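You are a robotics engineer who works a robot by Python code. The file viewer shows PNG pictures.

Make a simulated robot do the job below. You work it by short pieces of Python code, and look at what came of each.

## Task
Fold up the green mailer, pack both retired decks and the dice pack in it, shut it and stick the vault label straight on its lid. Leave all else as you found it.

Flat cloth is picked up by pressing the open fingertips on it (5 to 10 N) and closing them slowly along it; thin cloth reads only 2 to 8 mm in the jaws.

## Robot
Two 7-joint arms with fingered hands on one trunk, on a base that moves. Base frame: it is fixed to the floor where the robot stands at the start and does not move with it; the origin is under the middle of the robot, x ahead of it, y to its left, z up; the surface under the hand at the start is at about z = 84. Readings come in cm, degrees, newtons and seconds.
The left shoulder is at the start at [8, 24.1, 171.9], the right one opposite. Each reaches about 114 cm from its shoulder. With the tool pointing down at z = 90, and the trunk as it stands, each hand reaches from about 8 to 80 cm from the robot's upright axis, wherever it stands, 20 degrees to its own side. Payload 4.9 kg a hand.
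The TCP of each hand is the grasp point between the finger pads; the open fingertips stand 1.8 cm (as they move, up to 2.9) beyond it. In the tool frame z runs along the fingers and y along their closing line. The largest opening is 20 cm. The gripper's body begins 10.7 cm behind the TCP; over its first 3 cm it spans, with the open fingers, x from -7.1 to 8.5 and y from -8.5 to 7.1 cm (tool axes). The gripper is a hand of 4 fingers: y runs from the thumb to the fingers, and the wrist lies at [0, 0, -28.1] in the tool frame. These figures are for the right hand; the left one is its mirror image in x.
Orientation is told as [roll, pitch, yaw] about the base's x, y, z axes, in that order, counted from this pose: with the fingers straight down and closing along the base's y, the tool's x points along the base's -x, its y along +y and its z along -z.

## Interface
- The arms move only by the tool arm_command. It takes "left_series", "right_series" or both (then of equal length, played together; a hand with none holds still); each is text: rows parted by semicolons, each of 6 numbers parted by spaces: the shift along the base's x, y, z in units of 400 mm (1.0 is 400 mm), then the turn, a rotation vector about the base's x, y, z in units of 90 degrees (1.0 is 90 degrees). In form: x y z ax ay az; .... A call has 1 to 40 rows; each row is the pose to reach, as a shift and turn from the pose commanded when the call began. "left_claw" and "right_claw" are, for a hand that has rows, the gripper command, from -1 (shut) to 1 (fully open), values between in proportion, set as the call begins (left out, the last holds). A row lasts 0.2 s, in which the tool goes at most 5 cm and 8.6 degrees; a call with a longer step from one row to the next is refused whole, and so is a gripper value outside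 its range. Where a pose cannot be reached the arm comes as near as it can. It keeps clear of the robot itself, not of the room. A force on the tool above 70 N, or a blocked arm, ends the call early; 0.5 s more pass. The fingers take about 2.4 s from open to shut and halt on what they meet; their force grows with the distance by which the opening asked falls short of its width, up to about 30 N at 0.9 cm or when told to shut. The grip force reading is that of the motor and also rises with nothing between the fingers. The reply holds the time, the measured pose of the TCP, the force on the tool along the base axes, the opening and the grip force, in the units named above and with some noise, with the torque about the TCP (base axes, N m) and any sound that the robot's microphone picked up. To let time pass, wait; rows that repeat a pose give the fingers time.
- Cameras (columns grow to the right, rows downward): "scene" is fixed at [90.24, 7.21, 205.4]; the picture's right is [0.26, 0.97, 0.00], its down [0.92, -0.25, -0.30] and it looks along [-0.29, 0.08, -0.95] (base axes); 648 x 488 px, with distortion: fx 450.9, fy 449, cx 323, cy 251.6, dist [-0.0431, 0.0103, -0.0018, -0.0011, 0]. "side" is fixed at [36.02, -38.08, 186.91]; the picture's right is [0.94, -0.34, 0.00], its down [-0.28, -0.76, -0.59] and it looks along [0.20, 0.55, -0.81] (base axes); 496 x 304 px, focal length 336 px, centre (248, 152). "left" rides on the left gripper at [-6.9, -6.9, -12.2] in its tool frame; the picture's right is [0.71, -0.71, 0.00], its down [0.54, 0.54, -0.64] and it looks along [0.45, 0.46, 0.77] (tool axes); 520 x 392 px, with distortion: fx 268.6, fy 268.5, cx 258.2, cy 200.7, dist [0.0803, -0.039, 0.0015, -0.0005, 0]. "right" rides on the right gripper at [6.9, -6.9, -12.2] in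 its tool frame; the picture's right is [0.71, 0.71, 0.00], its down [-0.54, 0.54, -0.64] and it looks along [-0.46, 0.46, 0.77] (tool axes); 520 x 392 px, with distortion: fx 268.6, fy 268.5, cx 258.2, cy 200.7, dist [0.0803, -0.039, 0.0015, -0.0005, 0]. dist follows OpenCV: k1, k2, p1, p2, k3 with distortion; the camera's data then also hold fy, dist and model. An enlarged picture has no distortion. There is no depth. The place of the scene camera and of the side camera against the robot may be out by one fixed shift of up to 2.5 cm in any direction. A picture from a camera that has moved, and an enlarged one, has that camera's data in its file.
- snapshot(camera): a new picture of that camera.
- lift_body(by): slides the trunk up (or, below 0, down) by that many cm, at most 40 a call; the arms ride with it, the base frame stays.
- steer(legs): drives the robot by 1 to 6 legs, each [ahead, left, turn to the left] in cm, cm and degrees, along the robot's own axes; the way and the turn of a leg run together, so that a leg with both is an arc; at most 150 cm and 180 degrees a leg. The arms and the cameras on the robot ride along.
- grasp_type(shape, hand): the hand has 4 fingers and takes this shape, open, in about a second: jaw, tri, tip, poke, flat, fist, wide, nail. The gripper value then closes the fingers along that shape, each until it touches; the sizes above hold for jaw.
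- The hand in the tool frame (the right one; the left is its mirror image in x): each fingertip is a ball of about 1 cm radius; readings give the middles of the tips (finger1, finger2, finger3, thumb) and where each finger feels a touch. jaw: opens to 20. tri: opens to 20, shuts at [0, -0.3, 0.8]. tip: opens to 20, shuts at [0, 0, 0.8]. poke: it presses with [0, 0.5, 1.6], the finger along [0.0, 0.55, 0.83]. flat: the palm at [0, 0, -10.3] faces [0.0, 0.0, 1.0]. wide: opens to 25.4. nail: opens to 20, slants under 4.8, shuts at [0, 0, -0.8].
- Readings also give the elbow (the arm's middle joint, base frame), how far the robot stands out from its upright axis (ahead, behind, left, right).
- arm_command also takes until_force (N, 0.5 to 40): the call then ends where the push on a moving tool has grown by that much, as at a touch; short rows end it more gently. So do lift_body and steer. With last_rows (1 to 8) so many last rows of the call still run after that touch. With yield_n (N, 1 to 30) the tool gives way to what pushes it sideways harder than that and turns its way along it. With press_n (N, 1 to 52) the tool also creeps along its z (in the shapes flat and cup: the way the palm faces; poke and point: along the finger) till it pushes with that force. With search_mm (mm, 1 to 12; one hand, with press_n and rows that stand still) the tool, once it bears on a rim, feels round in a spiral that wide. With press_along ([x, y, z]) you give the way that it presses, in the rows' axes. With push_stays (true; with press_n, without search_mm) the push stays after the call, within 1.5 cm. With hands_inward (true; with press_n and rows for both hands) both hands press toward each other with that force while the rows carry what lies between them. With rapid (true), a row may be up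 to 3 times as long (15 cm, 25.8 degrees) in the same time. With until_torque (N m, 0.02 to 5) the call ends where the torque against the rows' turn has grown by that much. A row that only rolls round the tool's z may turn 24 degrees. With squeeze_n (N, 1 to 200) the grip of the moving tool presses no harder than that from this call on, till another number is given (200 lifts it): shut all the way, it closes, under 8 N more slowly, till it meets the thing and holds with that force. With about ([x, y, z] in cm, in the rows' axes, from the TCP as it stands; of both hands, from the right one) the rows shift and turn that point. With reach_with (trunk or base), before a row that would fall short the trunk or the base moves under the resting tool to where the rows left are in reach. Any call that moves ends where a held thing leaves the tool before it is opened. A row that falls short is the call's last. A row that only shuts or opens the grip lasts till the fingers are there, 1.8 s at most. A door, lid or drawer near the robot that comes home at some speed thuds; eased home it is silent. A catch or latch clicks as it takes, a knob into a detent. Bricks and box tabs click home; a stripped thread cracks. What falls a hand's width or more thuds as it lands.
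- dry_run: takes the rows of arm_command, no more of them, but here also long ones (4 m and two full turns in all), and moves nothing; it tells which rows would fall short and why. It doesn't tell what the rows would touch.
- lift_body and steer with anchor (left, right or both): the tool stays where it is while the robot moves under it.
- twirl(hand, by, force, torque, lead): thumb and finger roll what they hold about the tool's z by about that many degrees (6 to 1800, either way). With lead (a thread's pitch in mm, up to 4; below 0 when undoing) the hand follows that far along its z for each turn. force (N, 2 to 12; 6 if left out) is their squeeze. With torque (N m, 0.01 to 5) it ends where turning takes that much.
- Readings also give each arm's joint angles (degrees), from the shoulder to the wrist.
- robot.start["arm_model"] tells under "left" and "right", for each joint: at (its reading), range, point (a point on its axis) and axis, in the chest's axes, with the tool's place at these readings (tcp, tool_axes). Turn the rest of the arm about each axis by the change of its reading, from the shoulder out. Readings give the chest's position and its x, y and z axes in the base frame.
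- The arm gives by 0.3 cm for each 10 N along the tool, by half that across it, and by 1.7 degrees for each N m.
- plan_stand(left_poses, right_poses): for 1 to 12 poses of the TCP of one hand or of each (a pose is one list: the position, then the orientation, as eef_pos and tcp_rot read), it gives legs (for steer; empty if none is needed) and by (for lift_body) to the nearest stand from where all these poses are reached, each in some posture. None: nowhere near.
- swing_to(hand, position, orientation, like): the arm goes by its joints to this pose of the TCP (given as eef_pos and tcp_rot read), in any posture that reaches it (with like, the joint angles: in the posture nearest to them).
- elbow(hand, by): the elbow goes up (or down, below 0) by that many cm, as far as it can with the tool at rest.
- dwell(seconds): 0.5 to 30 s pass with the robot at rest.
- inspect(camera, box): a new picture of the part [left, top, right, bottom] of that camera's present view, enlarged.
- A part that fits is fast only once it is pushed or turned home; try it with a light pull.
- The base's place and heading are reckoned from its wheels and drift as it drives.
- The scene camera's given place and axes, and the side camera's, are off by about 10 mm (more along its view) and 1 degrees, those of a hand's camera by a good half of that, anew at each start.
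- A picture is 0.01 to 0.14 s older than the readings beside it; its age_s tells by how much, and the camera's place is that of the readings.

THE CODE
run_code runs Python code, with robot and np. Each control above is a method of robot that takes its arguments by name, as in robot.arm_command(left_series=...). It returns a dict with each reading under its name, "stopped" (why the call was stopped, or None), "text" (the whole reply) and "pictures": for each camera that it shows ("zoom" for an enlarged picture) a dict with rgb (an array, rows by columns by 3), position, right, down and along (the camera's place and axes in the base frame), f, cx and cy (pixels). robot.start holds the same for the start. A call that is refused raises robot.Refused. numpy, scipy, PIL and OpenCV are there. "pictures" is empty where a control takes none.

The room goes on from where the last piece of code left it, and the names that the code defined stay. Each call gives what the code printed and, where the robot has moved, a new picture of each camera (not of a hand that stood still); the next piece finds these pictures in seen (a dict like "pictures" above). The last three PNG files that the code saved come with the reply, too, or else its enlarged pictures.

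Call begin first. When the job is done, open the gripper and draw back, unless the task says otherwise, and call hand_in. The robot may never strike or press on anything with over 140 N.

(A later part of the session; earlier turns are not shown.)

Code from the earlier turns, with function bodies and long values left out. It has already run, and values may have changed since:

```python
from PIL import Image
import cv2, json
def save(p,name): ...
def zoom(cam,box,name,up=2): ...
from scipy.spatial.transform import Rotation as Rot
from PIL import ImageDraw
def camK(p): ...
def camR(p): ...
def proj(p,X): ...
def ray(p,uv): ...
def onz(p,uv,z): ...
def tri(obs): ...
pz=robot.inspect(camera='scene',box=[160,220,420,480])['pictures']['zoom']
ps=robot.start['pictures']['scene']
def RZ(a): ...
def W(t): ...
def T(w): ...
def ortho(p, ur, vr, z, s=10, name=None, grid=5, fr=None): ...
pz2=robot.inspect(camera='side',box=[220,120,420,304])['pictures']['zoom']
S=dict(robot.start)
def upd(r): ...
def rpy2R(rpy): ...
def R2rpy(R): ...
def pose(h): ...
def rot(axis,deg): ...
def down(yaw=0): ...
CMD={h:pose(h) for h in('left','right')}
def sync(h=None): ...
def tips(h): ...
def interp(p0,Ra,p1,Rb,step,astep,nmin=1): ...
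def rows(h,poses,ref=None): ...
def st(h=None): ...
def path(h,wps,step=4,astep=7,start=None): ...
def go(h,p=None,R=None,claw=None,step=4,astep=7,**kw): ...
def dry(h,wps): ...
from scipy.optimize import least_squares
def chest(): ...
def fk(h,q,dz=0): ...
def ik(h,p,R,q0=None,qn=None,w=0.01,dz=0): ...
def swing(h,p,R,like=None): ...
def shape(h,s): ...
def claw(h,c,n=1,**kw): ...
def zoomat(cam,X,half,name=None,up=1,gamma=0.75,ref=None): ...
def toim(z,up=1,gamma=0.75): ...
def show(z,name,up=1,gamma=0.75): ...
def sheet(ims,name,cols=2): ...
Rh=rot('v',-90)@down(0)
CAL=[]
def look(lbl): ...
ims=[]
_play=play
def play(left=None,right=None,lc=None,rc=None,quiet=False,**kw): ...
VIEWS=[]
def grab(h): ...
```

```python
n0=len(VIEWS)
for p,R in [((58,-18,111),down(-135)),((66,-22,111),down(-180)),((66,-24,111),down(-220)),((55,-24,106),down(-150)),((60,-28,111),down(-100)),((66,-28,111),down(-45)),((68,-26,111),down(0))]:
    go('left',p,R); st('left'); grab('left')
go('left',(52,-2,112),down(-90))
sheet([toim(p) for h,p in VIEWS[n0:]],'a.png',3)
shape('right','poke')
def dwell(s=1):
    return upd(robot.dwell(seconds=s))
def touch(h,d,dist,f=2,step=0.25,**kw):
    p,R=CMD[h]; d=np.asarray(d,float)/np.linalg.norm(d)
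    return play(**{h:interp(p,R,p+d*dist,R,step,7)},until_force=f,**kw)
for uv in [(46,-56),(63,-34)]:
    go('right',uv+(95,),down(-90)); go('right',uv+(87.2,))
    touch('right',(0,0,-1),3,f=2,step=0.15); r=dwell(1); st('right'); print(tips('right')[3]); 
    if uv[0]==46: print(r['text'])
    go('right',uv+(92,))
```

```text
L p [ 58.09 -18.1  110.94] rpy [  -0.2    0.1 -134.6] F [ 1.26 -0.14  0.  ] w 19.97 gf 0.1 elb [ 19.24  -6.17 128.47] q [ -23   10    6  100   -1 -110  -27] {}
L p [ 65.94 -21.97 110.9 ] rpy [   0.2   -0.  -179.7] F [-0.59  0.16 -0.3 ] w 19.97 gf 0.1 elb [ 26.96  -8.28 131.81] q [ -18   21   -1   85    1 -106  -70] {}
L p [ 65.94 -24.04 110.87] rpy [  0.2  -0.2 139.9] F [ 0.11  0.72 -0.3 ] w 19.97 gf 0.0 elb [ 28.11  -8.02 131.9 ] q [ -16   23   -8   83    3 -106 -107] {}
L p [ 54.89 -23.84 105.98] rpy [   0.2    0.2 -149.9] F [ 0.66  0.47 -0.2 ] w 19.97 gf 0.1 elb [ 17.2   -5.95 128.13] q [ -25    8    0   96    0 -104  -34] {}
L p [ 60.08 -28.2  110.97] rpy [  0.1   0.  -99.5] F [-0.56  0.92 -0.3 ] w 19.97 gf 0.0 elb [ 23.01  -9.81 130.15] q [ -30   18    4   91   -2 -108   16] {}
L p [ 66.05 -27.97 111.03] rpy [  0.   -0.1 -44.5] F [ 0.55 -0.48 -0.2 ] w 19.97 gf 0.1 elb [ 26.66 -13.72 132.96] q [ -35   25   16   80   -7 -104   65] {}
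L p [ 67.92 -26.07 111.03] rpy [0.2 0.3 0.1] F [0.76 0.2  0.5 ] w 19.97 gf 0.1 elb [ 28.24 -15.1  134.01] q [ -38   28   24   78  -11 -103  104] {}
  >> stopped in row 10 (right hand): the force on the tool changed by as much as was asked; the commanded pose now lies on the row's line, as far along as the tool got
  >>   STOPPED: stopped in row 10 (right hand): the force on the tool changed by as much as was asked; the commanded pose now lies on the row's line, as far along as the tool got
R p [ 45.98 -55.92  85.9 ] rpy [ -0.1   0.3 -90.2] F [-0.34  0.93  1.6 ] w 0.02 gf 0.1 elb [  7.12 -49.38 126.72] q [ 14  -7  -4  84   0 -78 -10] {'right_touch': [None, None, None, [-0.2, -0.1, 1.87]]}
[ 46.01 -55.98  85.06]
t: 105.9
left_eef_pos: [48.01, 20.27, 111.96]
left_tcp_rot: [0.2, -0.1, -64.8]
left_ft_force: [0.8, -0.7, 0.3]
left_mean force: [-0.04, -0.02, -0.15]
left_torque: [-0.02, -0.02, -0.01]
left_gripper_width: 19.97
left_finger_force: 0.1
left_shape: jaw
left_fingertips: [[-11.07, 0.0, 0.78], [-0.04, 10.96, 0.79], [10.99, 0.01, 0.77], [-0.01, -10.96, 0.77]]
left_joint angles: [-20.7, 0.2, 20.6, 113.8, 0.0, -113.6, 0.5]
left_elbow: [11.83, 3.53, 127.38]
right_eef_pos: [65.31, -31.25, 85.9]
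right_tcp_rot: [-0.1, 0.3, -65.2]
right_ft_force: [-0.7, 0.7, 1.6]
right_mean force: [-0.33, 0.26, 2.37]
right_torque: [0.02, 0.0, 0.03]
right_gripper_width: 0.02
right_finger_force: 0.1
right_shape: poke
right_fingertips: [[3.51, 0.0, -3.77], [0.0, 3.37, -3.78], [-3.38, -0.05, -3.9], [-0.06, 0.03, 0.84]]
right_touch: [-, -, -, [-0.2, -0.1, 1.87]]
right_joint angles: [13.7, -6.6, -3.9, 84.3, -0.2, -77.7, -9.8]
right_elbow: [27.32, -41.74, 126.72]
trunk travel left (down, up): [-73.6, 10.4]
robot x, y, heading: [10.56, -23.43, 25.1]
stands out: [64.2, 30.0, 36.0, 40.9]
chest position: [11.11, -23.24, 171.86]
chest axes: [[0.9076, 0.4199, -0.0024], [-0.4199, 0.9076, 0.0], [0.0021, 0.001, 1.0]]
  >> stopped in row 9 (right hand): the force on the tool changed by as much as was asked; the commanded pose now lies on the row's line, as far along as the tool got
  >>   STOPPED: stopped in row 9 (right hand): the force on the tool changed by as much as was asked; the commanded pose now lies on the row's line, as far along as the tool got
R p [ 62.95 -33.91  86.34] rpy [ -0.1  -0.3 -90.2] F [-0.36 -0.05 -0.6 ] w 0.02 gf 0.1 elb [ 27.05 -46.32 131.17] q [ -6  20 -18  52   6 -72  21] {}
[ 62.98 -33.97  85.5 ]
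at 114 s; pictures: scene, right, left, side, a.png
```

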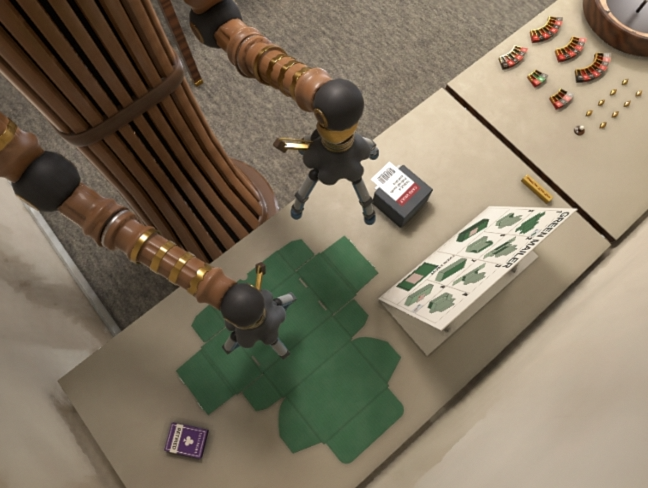

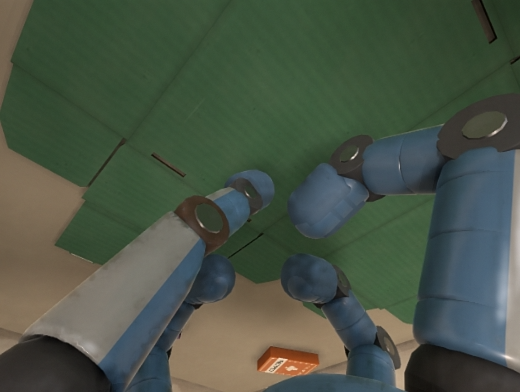

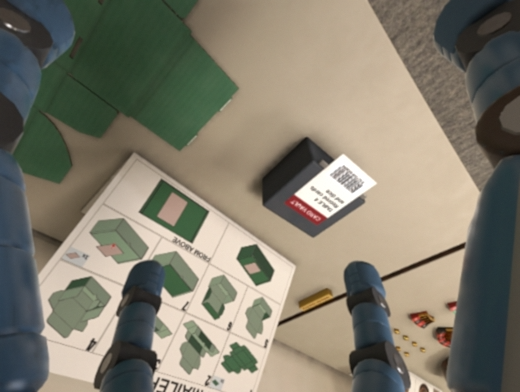

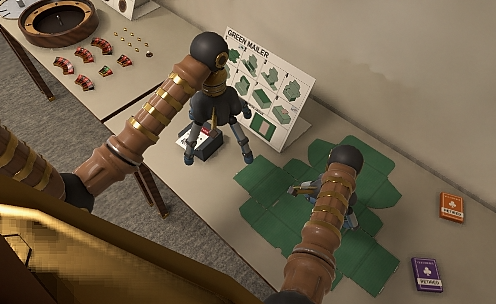

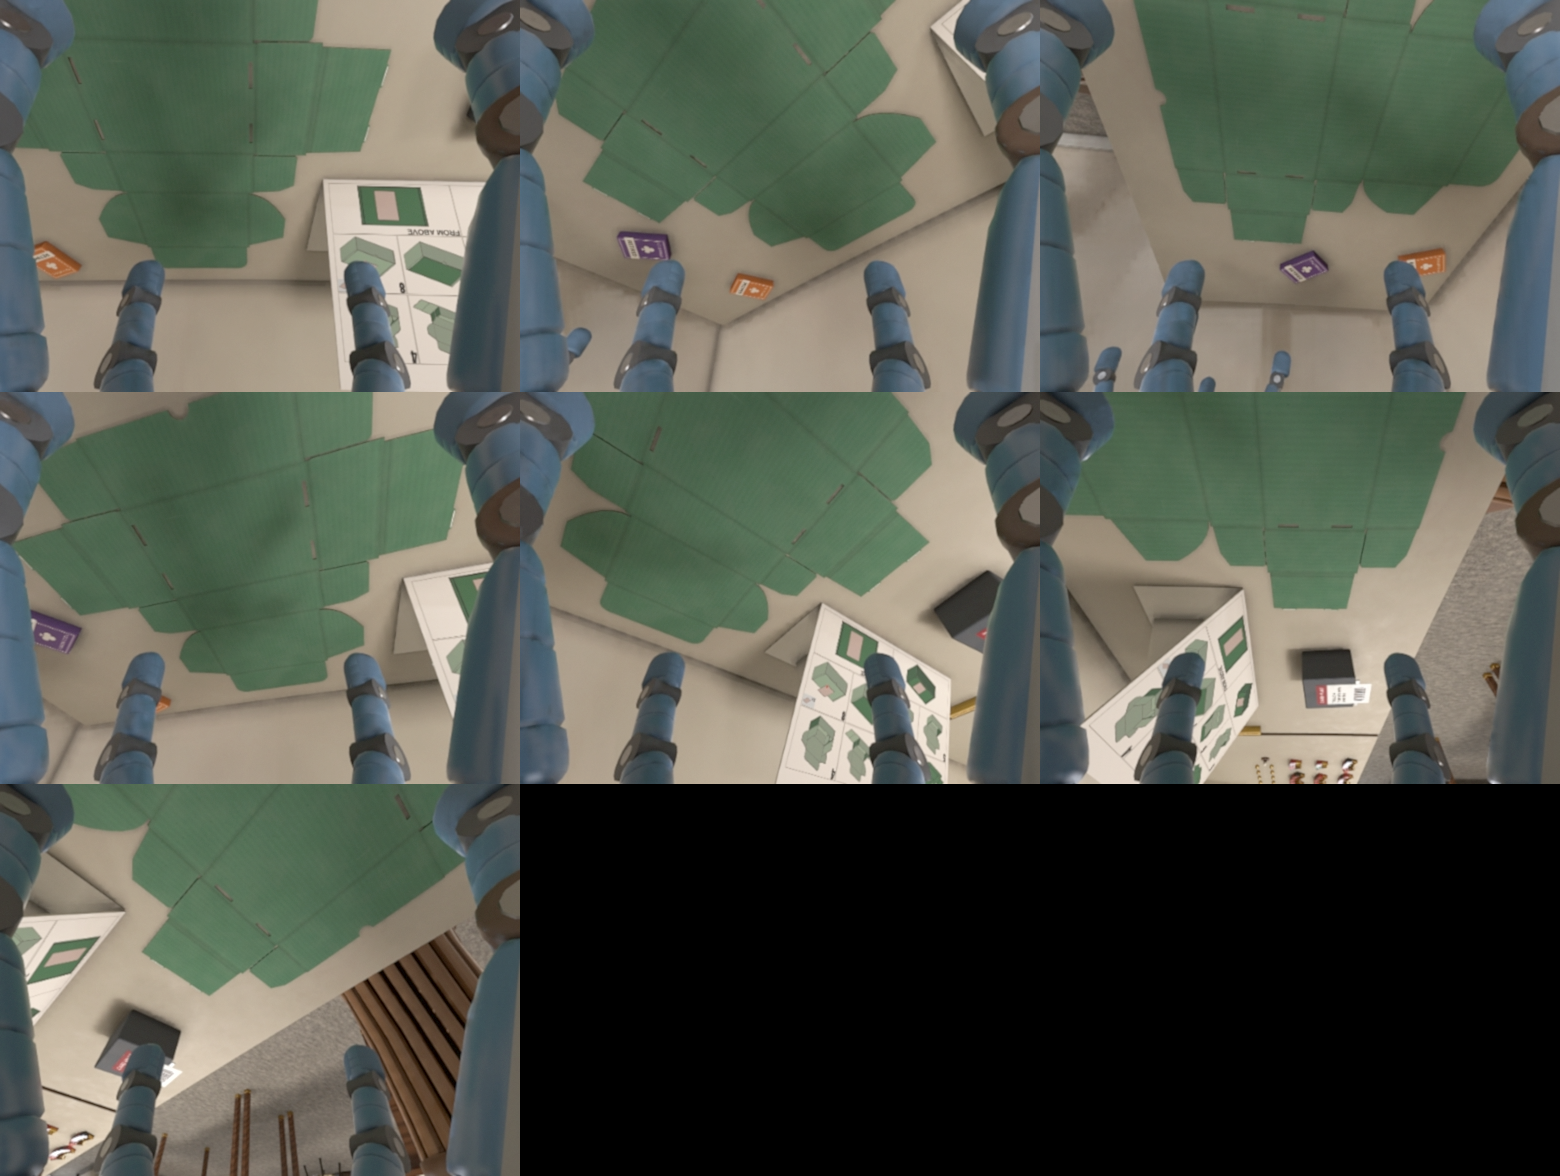

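```python
def mf(h): return T(S['last'].get(h+'_mean force',S[h+'_ft_force']))
def tch(h):
    t=S['last'].get(h+'_touch'); p,R=pose(h)
    return None if t is None else {n:(np.array(x)@R.T+p).round(2).tolist() for n,x in zip(('f1','f2','f3','th'),t) if x is not None}
def st(h=None):
    for k in ([h] if h else ['left','right']):
        p,R=pose(k)
        print(k[0].upper(),'p',p,'rpy',R2rpy(R).round(1),'F',mf(k),'w',S[k+'_gripper_width'],'gf',S[k+'_finger_force'],'elb',T(S[k+'_elbow']).round(),'q',np.round(S[k+'_joint angles']).astype(int),tch(k) or '')
go('right',(63,-34,87))
touch('right',(0,0,-1),2,f=3,step=0.1,quiet=True); r=dwell(1); st('right'); print(tips('right')[3])
go('right',(63,-34,92)); go('right',(48,-58,104))
FIX=[('scene',robot.inspect(camera='scene',box=[160,220,420,480])['pictures']['zoom']),('scene',pz),('side',pz2)]
from scipy.spatial import cKDTree
def gmap(rgb):
    a=cv2.GaussianBlur(np.asarray(rgb).astype(np.float32),(0,0),0.7)
    return (a[...,1]-a[...,0])/(a.sum(-1)+30)*3, a
def outline(p):
    g,a=gmap(p['rgb']); blue=(a[...,2]>a[...,1]*1.0)
    m=((g>0.1)&~blue).astype(np.uint8)
    m=cv2.morphologyEx(m,cv2.MORPH_CLOSE,np.ones((5,5),np.uint8))
    cs,_=cv2.findContours(m,cv2.RETR_EXTERNAL,cv2.CHAIN_APPROX_NONE)
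    c=max(cs,key=cv2.contourArea)[:,0].astype(float)
    t=np.roll(c,-4,0)-np.roll(c,4,0); t/=np.linalg.norm(t,axis=1,keepdims=True)+1e-9; n=np.c_[-t[:,1],t[:,0]]
    from scipy.ndimage import map_coordinates as mc
    def samp(im,P): return mc(im,[P[...,1],P[...,0]],order=1,mode='nearest')
    if samp(m.astype(float),c+3*n).mean()>0.5: n=-n
    o=c+5*n; R_,G_,B_=[samp(a[...,i],o) for i in range(3)]
    H,Wd=m.shape
    ok=(R_>G_*1.04)&(G_>B_*1.08)&(R_>75)&(c[:,0]>6)&(c[:,0]<Wd-6)&(c[:,1]>6)&(c[:,1]<H-6)
    s=np.arange(-4,4.01,0.25); prof=samp(a[...,0],c[:,None]+s[None,:,None]*n[:,None])
    gr=np.gradient(prof,axis=1); gr=np.clip(gr,0,None)**3
    off=(gr*s).sum(1)/(gr.sum(1)+1e-9)
    return (c+off[:,None]*n)[ok]
OUT=[(c,p,outline(p)) for c,p in FIX+VIEWS]
print([len(o[2]) for o in OUT])
```

```text
R p [ 63.14 -34.07  86.21] rpy [ -0.1  -0.3 -90.1] F [ 0.04 -0.2  -0.18] w 0.02 gf 0.1 elb [ 27. -47. 131.] q [ -6  20 -17  52   6 -72  20] 
[ 63.17 -34.13  85.37]
[1342, 1338, 848, 636, 792, 615, 615, 657, 554, 836, 744, 738, 637, 1055, 728, 597, 563]
at 121 s; pictures: scene, right, side, 117_zoom.png
```

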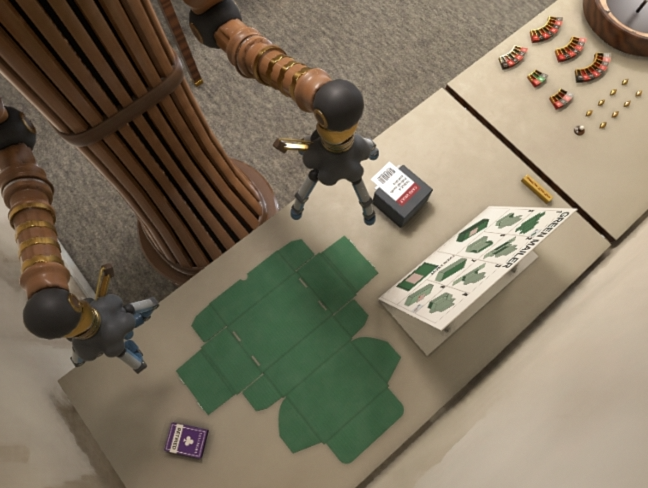

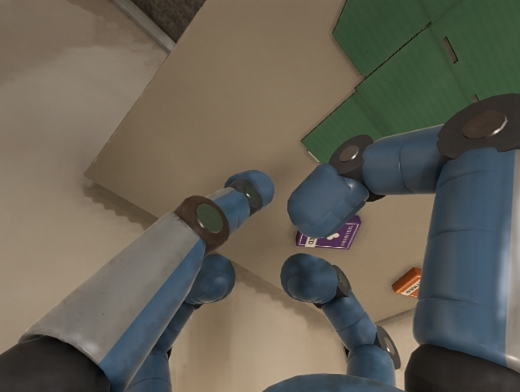

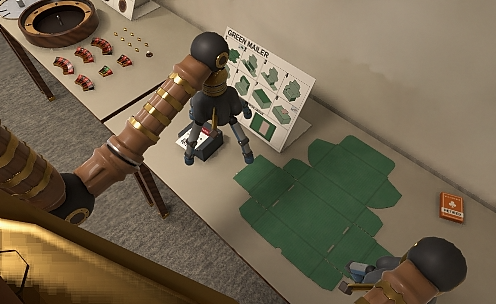

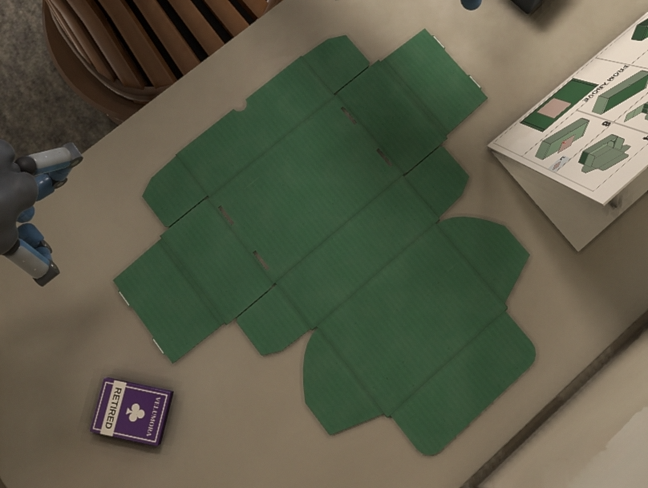

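```python
CORR={c:np.zeros(6) for c in('scene','side','left','right')}
def fix(c,p,x=None):
    if p.get('fixed'): return p
    x=CORR[c] if x is None else x
    R=camR(p); U,_,Vt=np.linalg.svd(R); R=U@Vt
    q=dict(p); q['position']=np.asarray(p['position'])+x[:3]@R
    R2=Rot.from_rotvec(np.radians(x[3:])).as_matrix()@R
    q['right'],q['down'],q['along']=R2; q['fixed']=True; q['cam']=c
    return q
ZB=84.2
names=['scene','side','left','right']
NRM=[]
for c,p,o in OUT:
    fx,fy,cx,cy,d=camK(p); n=cv2.undistortPoints(o.reshape(-1,1,2),np.array([[fx,0,cx],[0,fy,cy],[0,0,1]]),d).reshape(-1,2)
    NRM.append(np.c_[n,np.ones(len(n))])
def back(i,x,sub=1):
    c,p,o=OUT[i]; k=names.index(c); q=fix(c,p,x[6*k:6*k+6]); v=NRM[i][::sub]@camR(q); P=q['position']
    return T(P+v*((ZB-P[2])/v[:,2])[:,None])[:,:2]
x=np.zeros(24)
for it in range(12):
    tp=back(0,x); tr=cKDTree(tp); tn=np.roll(tp,-3,0)-np.roll(tp,3,0); tn=np.c_[-tn[:,1],tn[:,0]]; tn/=np.linalg.norm(tn,axis=1,keepdims=True)
    M=[]
    for i in range(2,len(OUT)):
        P=back(i,x,3); dd,ii=tr.query(P); ok=dd<max(0.4,3*0.75**it); M.append((i,ok,ii[ok]))
    def f(x):
        tp=back(0,x)
        return np.concatenate([((back(i,x,3)[ok]-tp[ii])*tn[ii]).sum(1) for i,ok,ii in M]+[x*np.r_[[.1]*12,[.3]*12]])
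    s=least_squares(f,x,loss='soft_l1',f_scale=0.1); x=s.x
print(x.reshape(4,6)); print('rms',np.sqrt(np.mean(s.fun**2)),np.median(np.abs(s.fun)))
for k,c in enumerate(names): CORR[c]=x[6*k:6*k+6].copy()
for i,ok,ii in M:
    e=((back(i,x,3)[ok]-back(0,x)[ii])*tn[ii]).sum(1); print(OUT[i][0],ok.mean().round(2),e.mean().round(2),e.std().round(2),end='; ')
ortho(fix('scene',FIX[0][1]),(44,106),(-63,1),84.25,s=20,name='o2.png');
z,tp_=CAL[4]; im=toim(z,2); d=ImageDraw.Draw(im)
for t in proj(fix('scene',z),W(tp_))*2: d.ellipse([t[0]-2,t[1]-2,t[0]+2,t[1]+2],fill='red')
im.save('a.png')
```

```text
[[-0.78  0.55  4.33  0.32  0.28 -0.41]
 [-2.05  0.7   3.22  0.32 -0.83 -1.05]
 [ 0.29 -0.62  1.35  0.37 -0.25  0.23]
 [ 0.32 -0.45  0.11 -0.41  0.27 -0.28]]
rms 0.09210271985111543 0.05449395251654439
side 1.0 -0.01 0.04; right 0.98 -0.02 0.07; right 0.82 0.03 0.07; right 0.94 -0.0 0.11; right 0.91 0.11 0.18; right 0.93 -0.03 0.07; right 0.96 -0.04 0.06; right 0.87 -0.02 0.06; left 1.0 0.02 0.09; left 0.98 -0.0 0.07; left 1.0 -0.02 0.08; left 0.96 -0.03 0.08; left 1.0 -0.0 0.06; left 1.0 0.04 0.12; left 0.96 0.03 0.06;
at 121 s; pictures: o2.png, a.png
```

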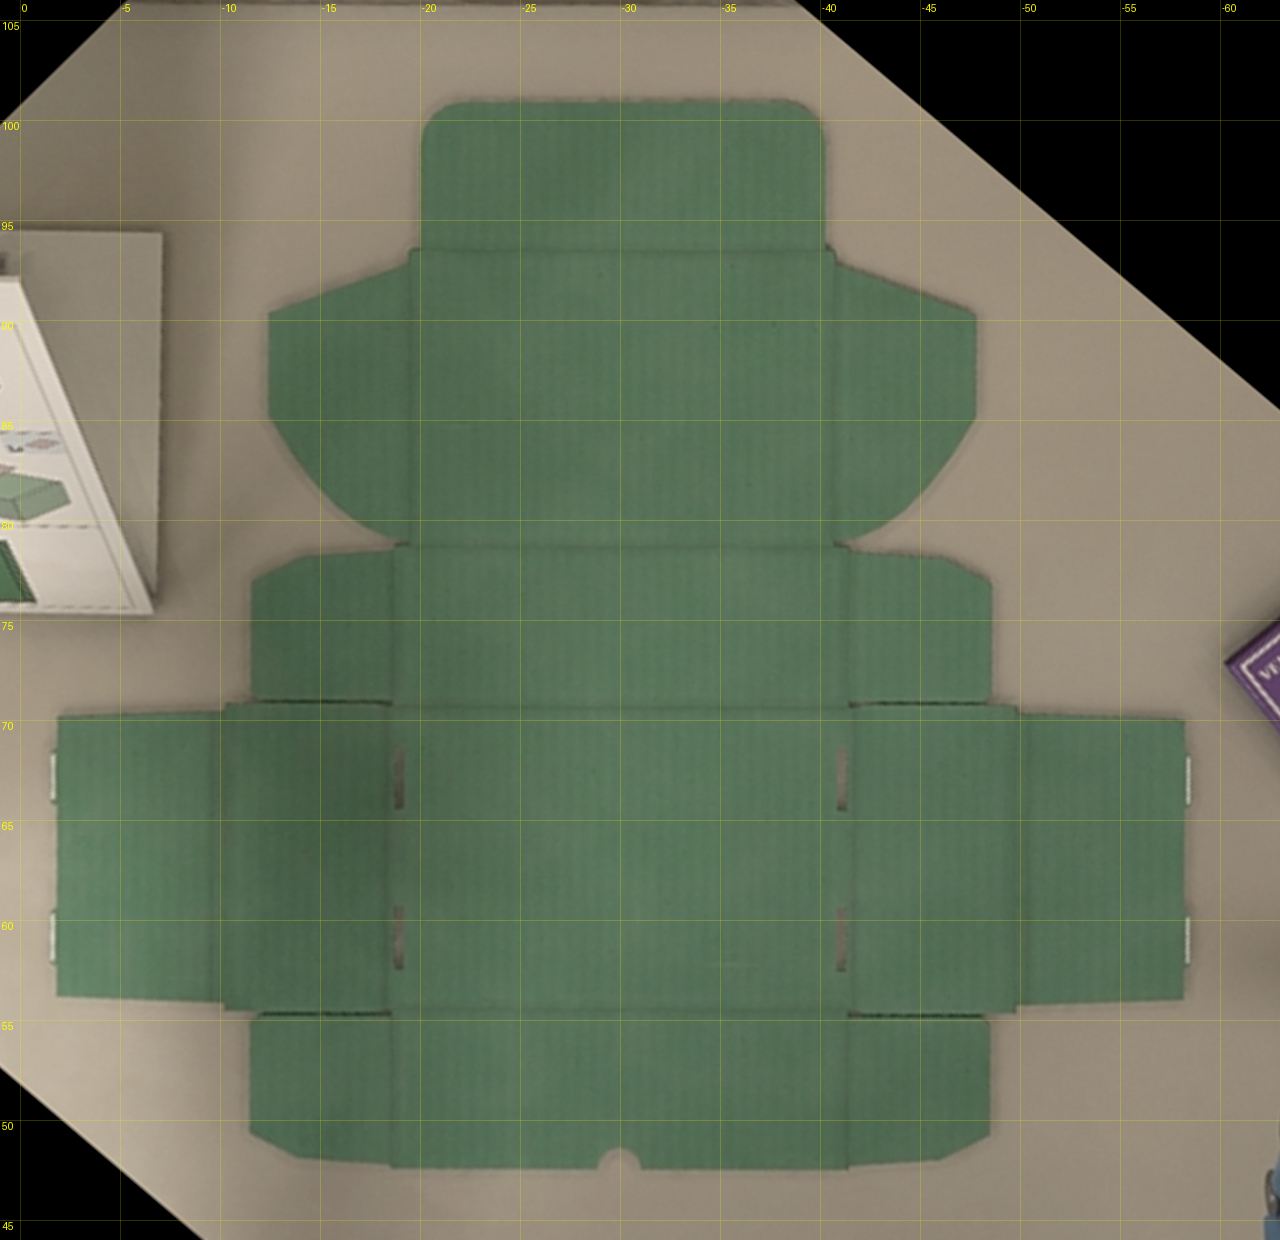

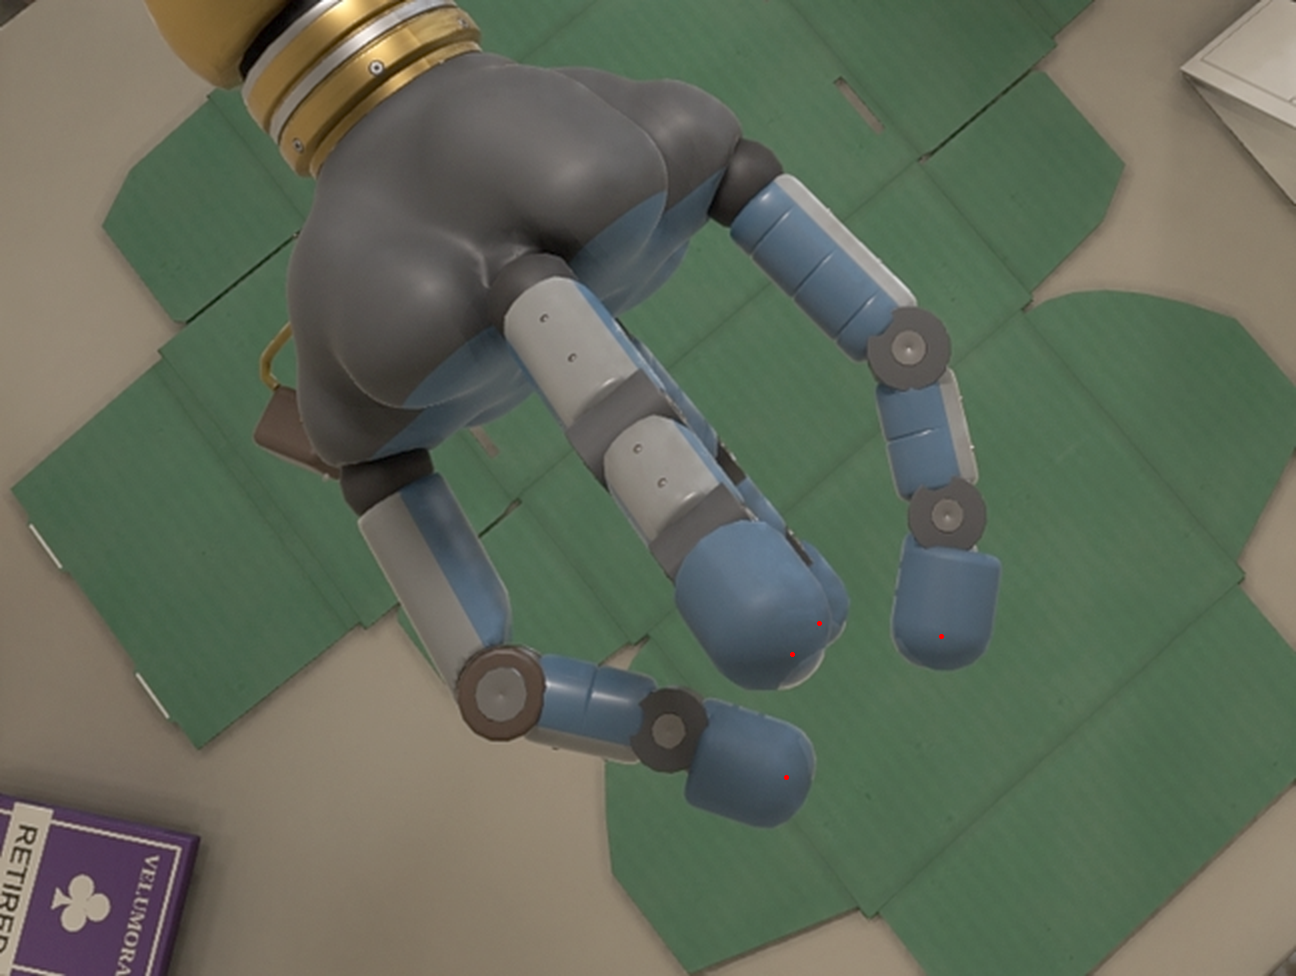

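```python
def tipoff(h,i=3): return np.array(S[h+'_fingertips'][i])
def at(P,R,off): return (np.asarray(P,float)-R@np.asarray(off,float),R)
for tilt in(20,33,45):
    R=rot('v',-tilt)@down(-90)
    go('right',*at((43.5,-40,92),R,tipoff('right')))
    go('right',*at((43.5,-40,85.8),R,tipoff('right')))
    touch('right',(0,0,-1),1.5,f=3,step=0.1,quiet=True); 
    go('right',CMD['right'][0]+[0,0,-0.15]); dwell(0.6); st('right'); print(tilt,tips('right')[3],tipoff('right'),S['right_touch'])
    go('right',CMD['right'][0]+[0,0,3])
```

```text
R p [ 43.05 -39.92  85.74] rpy [ 20.1   0.  -90.1] F [-0.65 -1.09  3.9 ] w 0.02 gf 0.1 elb [ -4. -47. 129.] q [  8 -21 -17  92 -11 -52  12] {'th': [43.77, -39.89, 83.98]}
20 [ 43.34 -39.94  85.01] [-0.01  0.02  0.78] [None, None, None, [0.04, 0.07, 1.9]]
R p [ 43.07 -40.01  85.56] rpy [ 33.5  -0.1 -89.9] F [ 0.44 -0.64  4.44] w 0.02 gf 0.1 elb [ -8. -46. 130.] q [  8 -26 -16  90 -17 -32  15] {'th': [44.11, -39.97, 83.93]}
33 [ 43.45 -40.05  85.02] [-0.04  0.02  0.66] [None, None, None, [0.04, -0.03, 1.94]]
R p [ 42.82 -39.84  85.39] rpy [ 44.9  -0.2 -90. ] F [-0.36 -0.77  4.  ] w 0.02 gf 0.1 elb [ -9. -46. 131.] q [ 10 -28 -16  85 -35 -14  32] {'th': [43.52, -39.76, 84.12]}
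45 [ 43.47 -39.78  85.13] [0.06 0.28 0.64] [None, None, None, [0.08, -0.4, 1.4]]
at 142 s; pictures: scene, right, side
```

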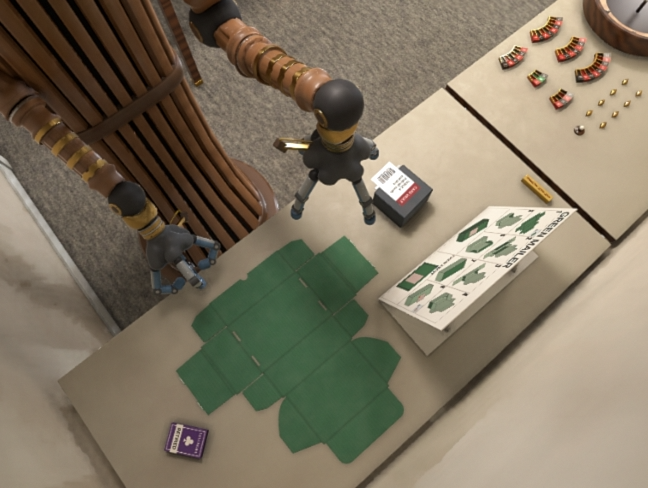

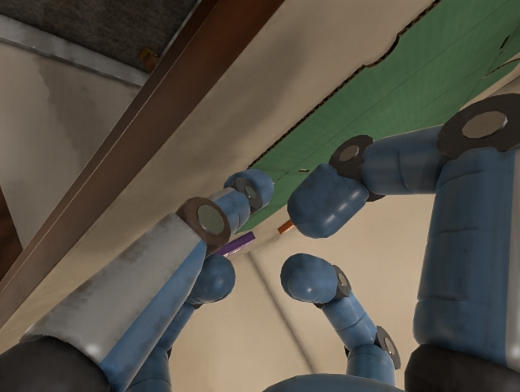

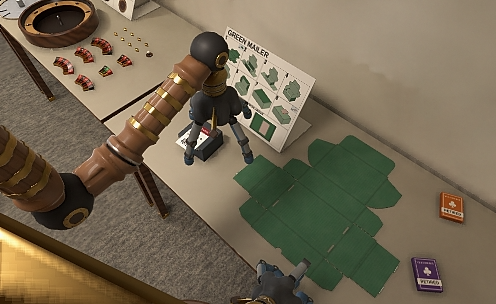

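```python
shape('left','flat'); print(S['left_fingertips'])
RL=rot('u',-30)@down(-180)
off=(tipoff('left',0)+tipoff('left',2))/2
print(RL[:,2])
go('left',(58,-10,105),down(-180))
go('left',*at((66.3,-24,92),RL,off)); go('left',*at((66.3,-24,86.3),RL,off))
touch('left',(0,0,-1),2.5,f=12,step=0.2,quiet=True); dwell(0.6); st('left'); print(tips('left'))
```

```text
[[-3.41, 0.47, 1.89], [0.09, 3.49, 1.92], [3.47, 0.42, 1.91], [0.13, 2.34, -0.59]]
[ 0.   -0.5  -0.87]
L p [ 66.45 -22.69  86.94] rpy [ 30.7  -0.1 179.7] F [-1.15 -0.45  4.64] w 0.0 gf 0.1 elb [ 32.  -6. 134.] q [ -13   28   17   35   26  -65 -103] {'f3': [69.93, -24.09, 84.25]}
[[ 63.28 -24.1   85.6 ]
 [ 66.52 -26.77  87.06]
 [ 69.55 -24.06  85.47]
 [ 66.44 -24.42  89.13]]
at 151 s; pictures: scene, left, side
```

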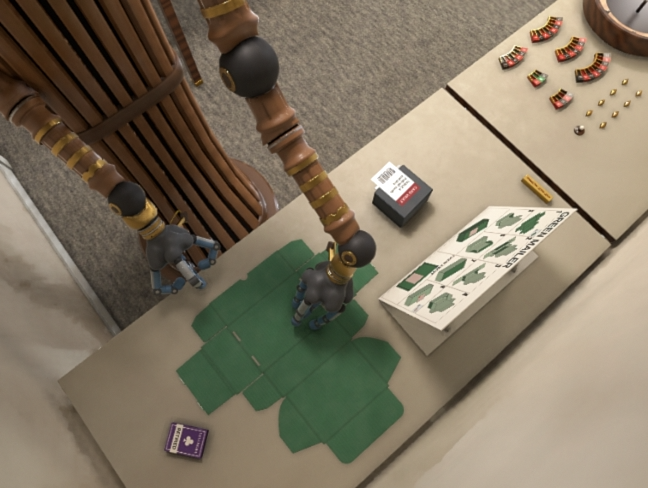

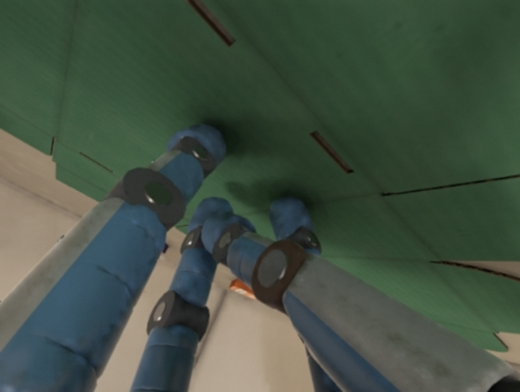

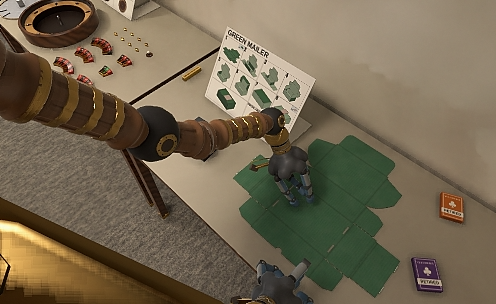

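```python
def hold(h,F,k=25.,n=6,d=(0,0,-1)):
    d=np.asarray(d,float)
    for i in range(n):
        dwell(0.5); f=-mf(h)@d
        if abs(f-F)<max(0.6,0.12*F): break
        go(h,CMD[h][0]+d*np.clip((F-f)/k,-0.4,0.3))
    return f
print(hold('left',14)); st('left')
R=rot('v',-33)@down(-90)
go('right',*at((45.3,-36,87),R,tipoff('right')))
go('right',*at((45.3,-36,85.6),R,tipoff('right')))
print(hold('right',2.5)); st('right'); print(tips('right')[3])
for i in range(5):
    go('right',CMD['right'][0]+[0.5,0,0],step=0.25,until_force=6); dwell(0.5); st('right'); print(tips('right')[3])
    if abs(mf('right')[0])>5: break
z=zoomat('scene',(49,-36,85),7,'a.png',ref=fix('scene',ps))
```

```text
14.85
L p [ 66.64 -22.51  86.74] rpy [ 30.9   0.3 179.8] F [-2.93  1.01 14.85] w 19.54 gf 0.0 elb [ 32.  -6. 134.] q [ -13   28   17   33   26  -64 -104] {'f1': [63.43, -23.99, 84.23], 'f3': [69.92, -23.89, 84.18]}
0.24
R p [ 44.85 -35.64  85.69] rpy [ 32.9   0.1 -90.1] F [ 0.42 -0.53  0.5 ] w 0.02 gf 0.0 elb [ -5. -48. 129.] q [  3 -22 -20  88 -24 -37  28] {'th': [45.82, -36.12, 84.02]}
[ 45.35 -35.72  84.97]
R p [ 45.27 -35.87  85.61] rpy [ 32.9   0.2 -90. ] F [ 0.08 -0.36  0.75] w 0.02 gf 0.0 elb [ -5. -48. 129.] q [  3 -21 -20  88 -24 -37  28] {'th': [46.18, -36.14, 84.0]}
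[ 45.77 -35.95  84.89]
R p [ 45.73 -35.81  85.68] rpy [ 32.9   0.2 -90. ] F [-0.52 -0.01  1.44] w 0.02 gf 0.1 elb [ -4. -47. 129.] q [  3 -21 -20  87 -24 -37  28] {'th': [46.59, -35.98, 83.98]}
[ 46.19 -35.8   84.99]
R p [ 46.17 -35.7   85.74] rpy [ 32.9   0.2 -90. ] F [ 0.37 -0.2   1.05] w 0.02 gf 0.0 elb [ -4. -48. 129.] q [  3 -20 -20  87 -23 -37  28] {'th': [47.12, -35.9, 84.01]}
[ 46.63 -35.68  85.05]
R p [ 46.59 -35.73  85.7 ] rpy [ 32.9   0.2 -89.9] F [-2.75  1.01  2.62] w 0.02 gf 0.1 elb [ -4. -48. 128.] q [  3 -20 -20  87 -23 -38  28] {'th': [47.56, -35.8, 84.23]}
[ 47.05 -35.71  85.01]
  >> stopped in row 2 (right hand): the force on the tool changed by as much as was asked; the commanded pose now lies on the row's line, as far along as the tool got
  >>   STOPPED: stopped in row 2 (right hand): the force on the tool changed by as much as was asked; the commanded pose now lies on the row's line, as far along as the tool got
R p [ 46.64 -35.54  85.71] rpy [ 32.9   0.2 -89.9] F [-1.56 -0.01  1.42] w 0.02 gf 0.1 elb [ -3. -48. 128.] q [  3 -20 -20  87 -23 -38  28] {'th': [47.55, -35.42, 84.21]}
[ 47.07 -35.53  84.99]
at 171 s; pictures: scene, right, left, side, a.png
```

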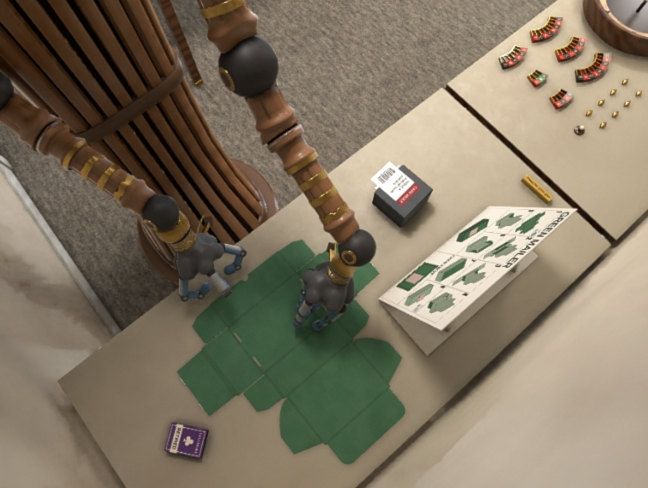

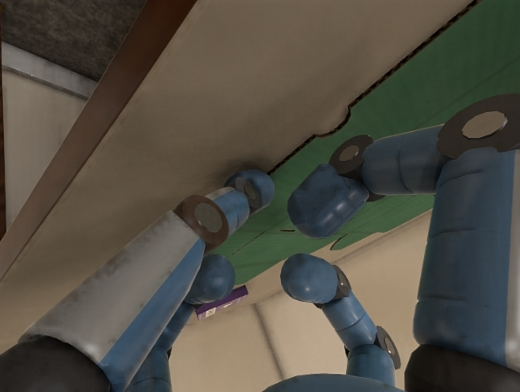

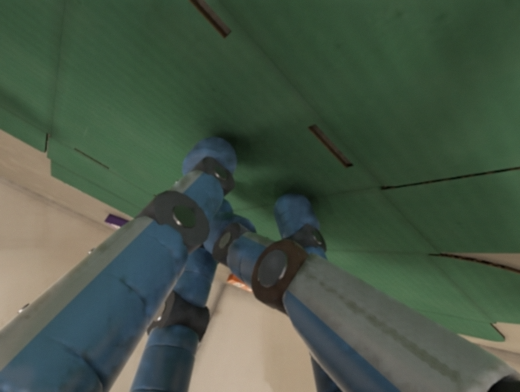

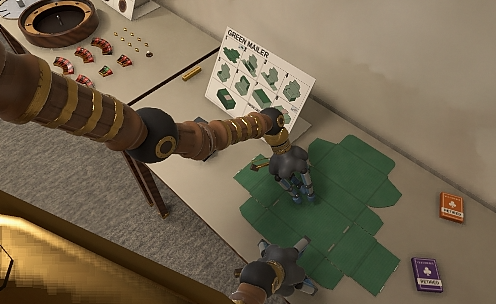

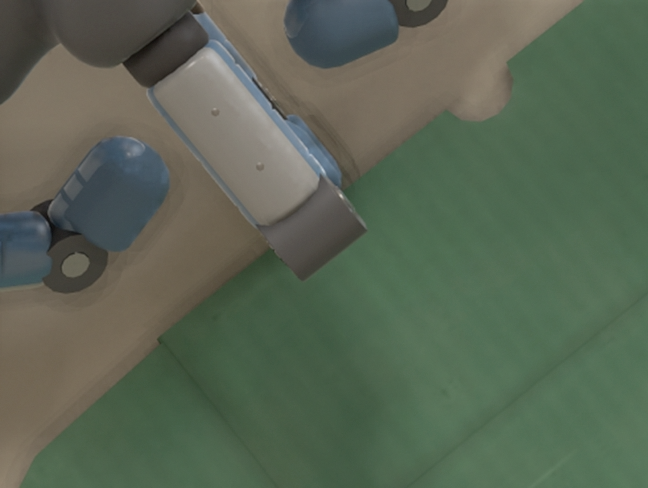

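```python
def zin(cam,box,name=None,up=1.5):
    z=fix(cam,robot.inspect(camera=cam,box=box)['pictures']['zoom'])
    if name: show(z,name,up)
    return z
ims=[toim(zin('right',[190,130,330,235]))]
for i in range(3):
    go('right',CMD['right'][0]+[0.1,0,0.25],step=0.15); dwell(0.5); st('right'); print(tips('right')[3])
    ims.append(toim(zin('right',[190,130,330,235])))
sheet(ims,'a.png')
```

```text
R p [ 46.95 -36.01  85.88] rpy [ 32.9   0.2 -89.9] F [-0.36  0.07  0.26] w 0.02 gf 0.1 elb [ -4. -48. 128.] q [  3 -20 -20  87 -22 -38  28] 
[ 47.31 -35.97  85.02]
R p [ 46.91 -35.8   86.19] rpy [ 32.9   0.2 -89.9] F [0.19 0.23 0.  ] w 0.02 gf 0.2 elb [ -4. -48. 128.] q [  3 -20 -20  88 -22 -38  28] 
[ 47.26 -35.76  85.33]
R p [ 47.11 -35.72  86.54] rpy [ 32.9   0.2 -89.9] F [-0.19 -0.01 -0.05] w 0.02 gf 0.0 elb [ -4. -48. 129.] q [  3 -20 -20  88 -22 -39  27] 
[ 47.46 -35.69  85.68]
at 176 s; pictures: scene, right, side, a.png
```

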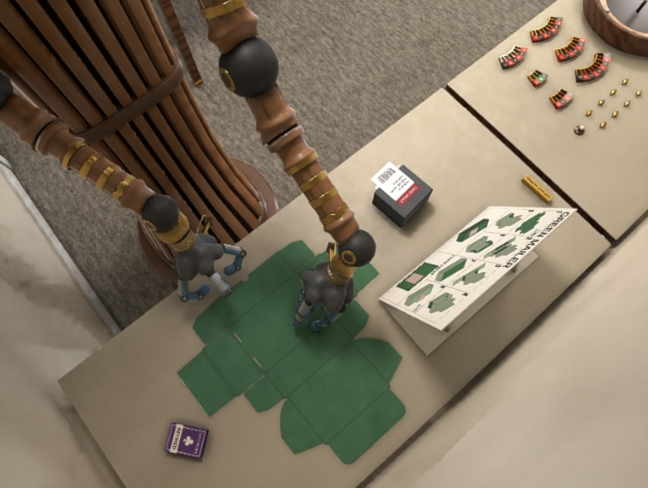

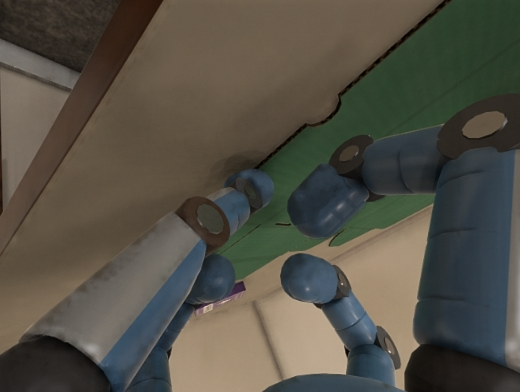

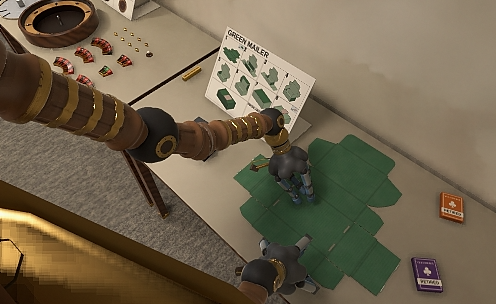

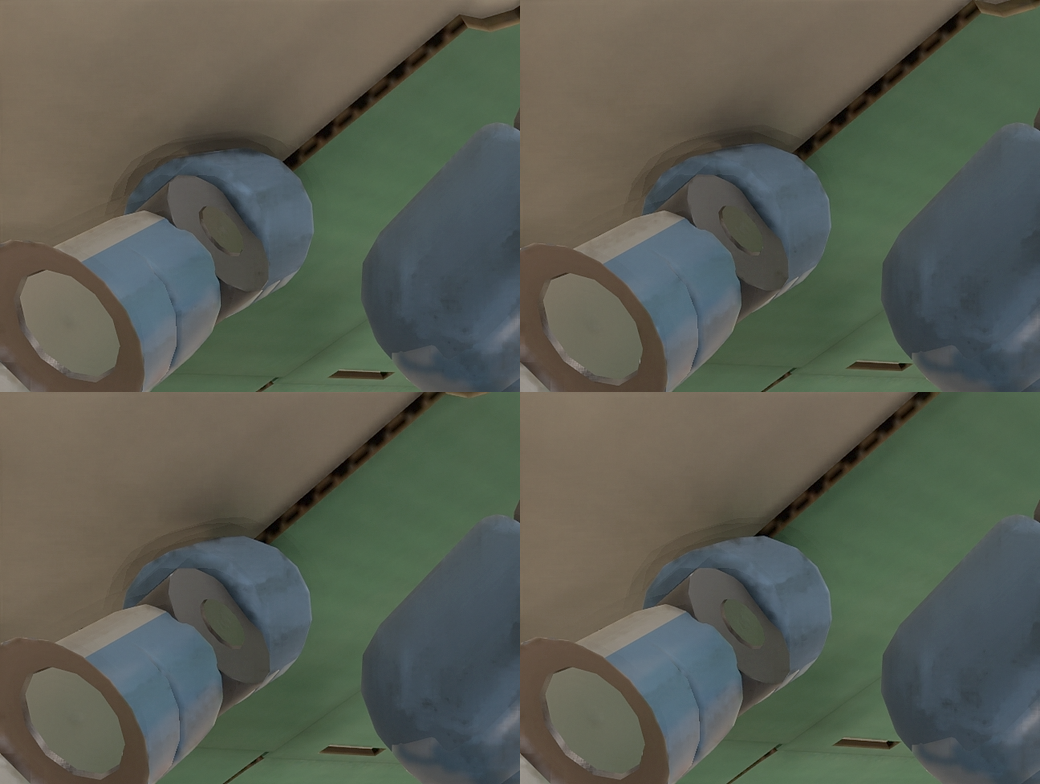

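```python
go('right',(43,-38,93),down(-90))
shape('right','nail'); claw('right',-0.6,n=3); print(S['right_fingertips'])
go('right',(43,-38,85.0))
for i in range(5):
    go('right',CMD['right'][0]+[0,0,-0.2]); dwell(0.5); st('right'); print(S['right_fingertips'],S['last'].get('right_touch'))
    if mf('right')[2]>3: break
zin('right',[140,130,340,280],'a.png');
```

```text
[[14.54, -0.06, -1.39], [0.06, 2.96, -0.75], [-14.61, -0.05, -1.31], [-0.03, -3.02, -0.83]]
R p [ 42.92 -37.91  84.6 ] rpy [  0.5   0.  -89.9] F [ 0.03 -0.38  0.23] w 4.02 gf 0.1 elb [  5. -49. 127.] q [  3  -9 -18  84  -3 -75  15] 
[[14.54, -0.06, -1.39], [0.06, 2.96, -0.75], [-14.61, -0.05, -1.31], [-0.03, -3.02, -0.83]] None
R p [ 42.95 -38.    84.41] rpy [  0.4  -0.1 -89.9] F [-0.03 -0.09 -0.09] w 4.02 gf 0.1 elb [  5. -48. 127.] q [  3  -9 -18  84  -3 -75  15] 
[[14.54, -0.06, -1.39], [0.06, 2.96, -0.75], [-14.61, -0.05, -1.31], [-0.03, -3.02, -0.83]] None
R p [ 42.94 -37.92  84.21] rpy [  0.4  -0.  -89.9] F [0.2  0.16 0.  ] w 4.02 gf 0.0 elb [  5. -49. 127.] q [  3  -9 -18  83  -3 -74  15] 
[[14.54, -0.06, -1.39], [0.06, 2.96, -0.75], [-14.61, -0.05, -1.31], [-0.03, -3.02, -0.83]] None
R p [ 42.99 -38.09  84.24] rpy [  0.4  -0.  -89.9] F [-0.09  0.07  0.74] w 4.01 gf 0.2 elb [  5. -49. 127.] q [  3  -8 -18  83  -3 -74  15] {'th': [39.94, -38.16, 84.13]}
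[[14.54, -0.06, -1.39], [0.06, 2.96, -0.75], [-14.61, -0.05, -1.31], [-0.03, -3.02, -0.83]] [None, None, None, [-0.07, -3.05, 0.09]]
R p [ 43.   -38.06  84.24] rpy [  0.2  -0.1 -89.9] F [-0.78 -0.72  4.52] w 3.99 gf 0.1 elb [  5. -49. 127.] q [  3  -8 -18  83  -3 -74  15] {'f2': [45.7, -38.11, 84.1], 'th': [40.07, -38.11, 84.09]}
[[14.54, -0.06, -1.39], [0.06, 2.96, -0.75], [-14.61, -0.05, -1.31], [0.01, -2.96, -0.77]] [None, [-0.05, 2.7, 0.15], None, [-0.04, -2.93, 0.14]]
at 189 s; pictures: scene, right, side, a.png
```

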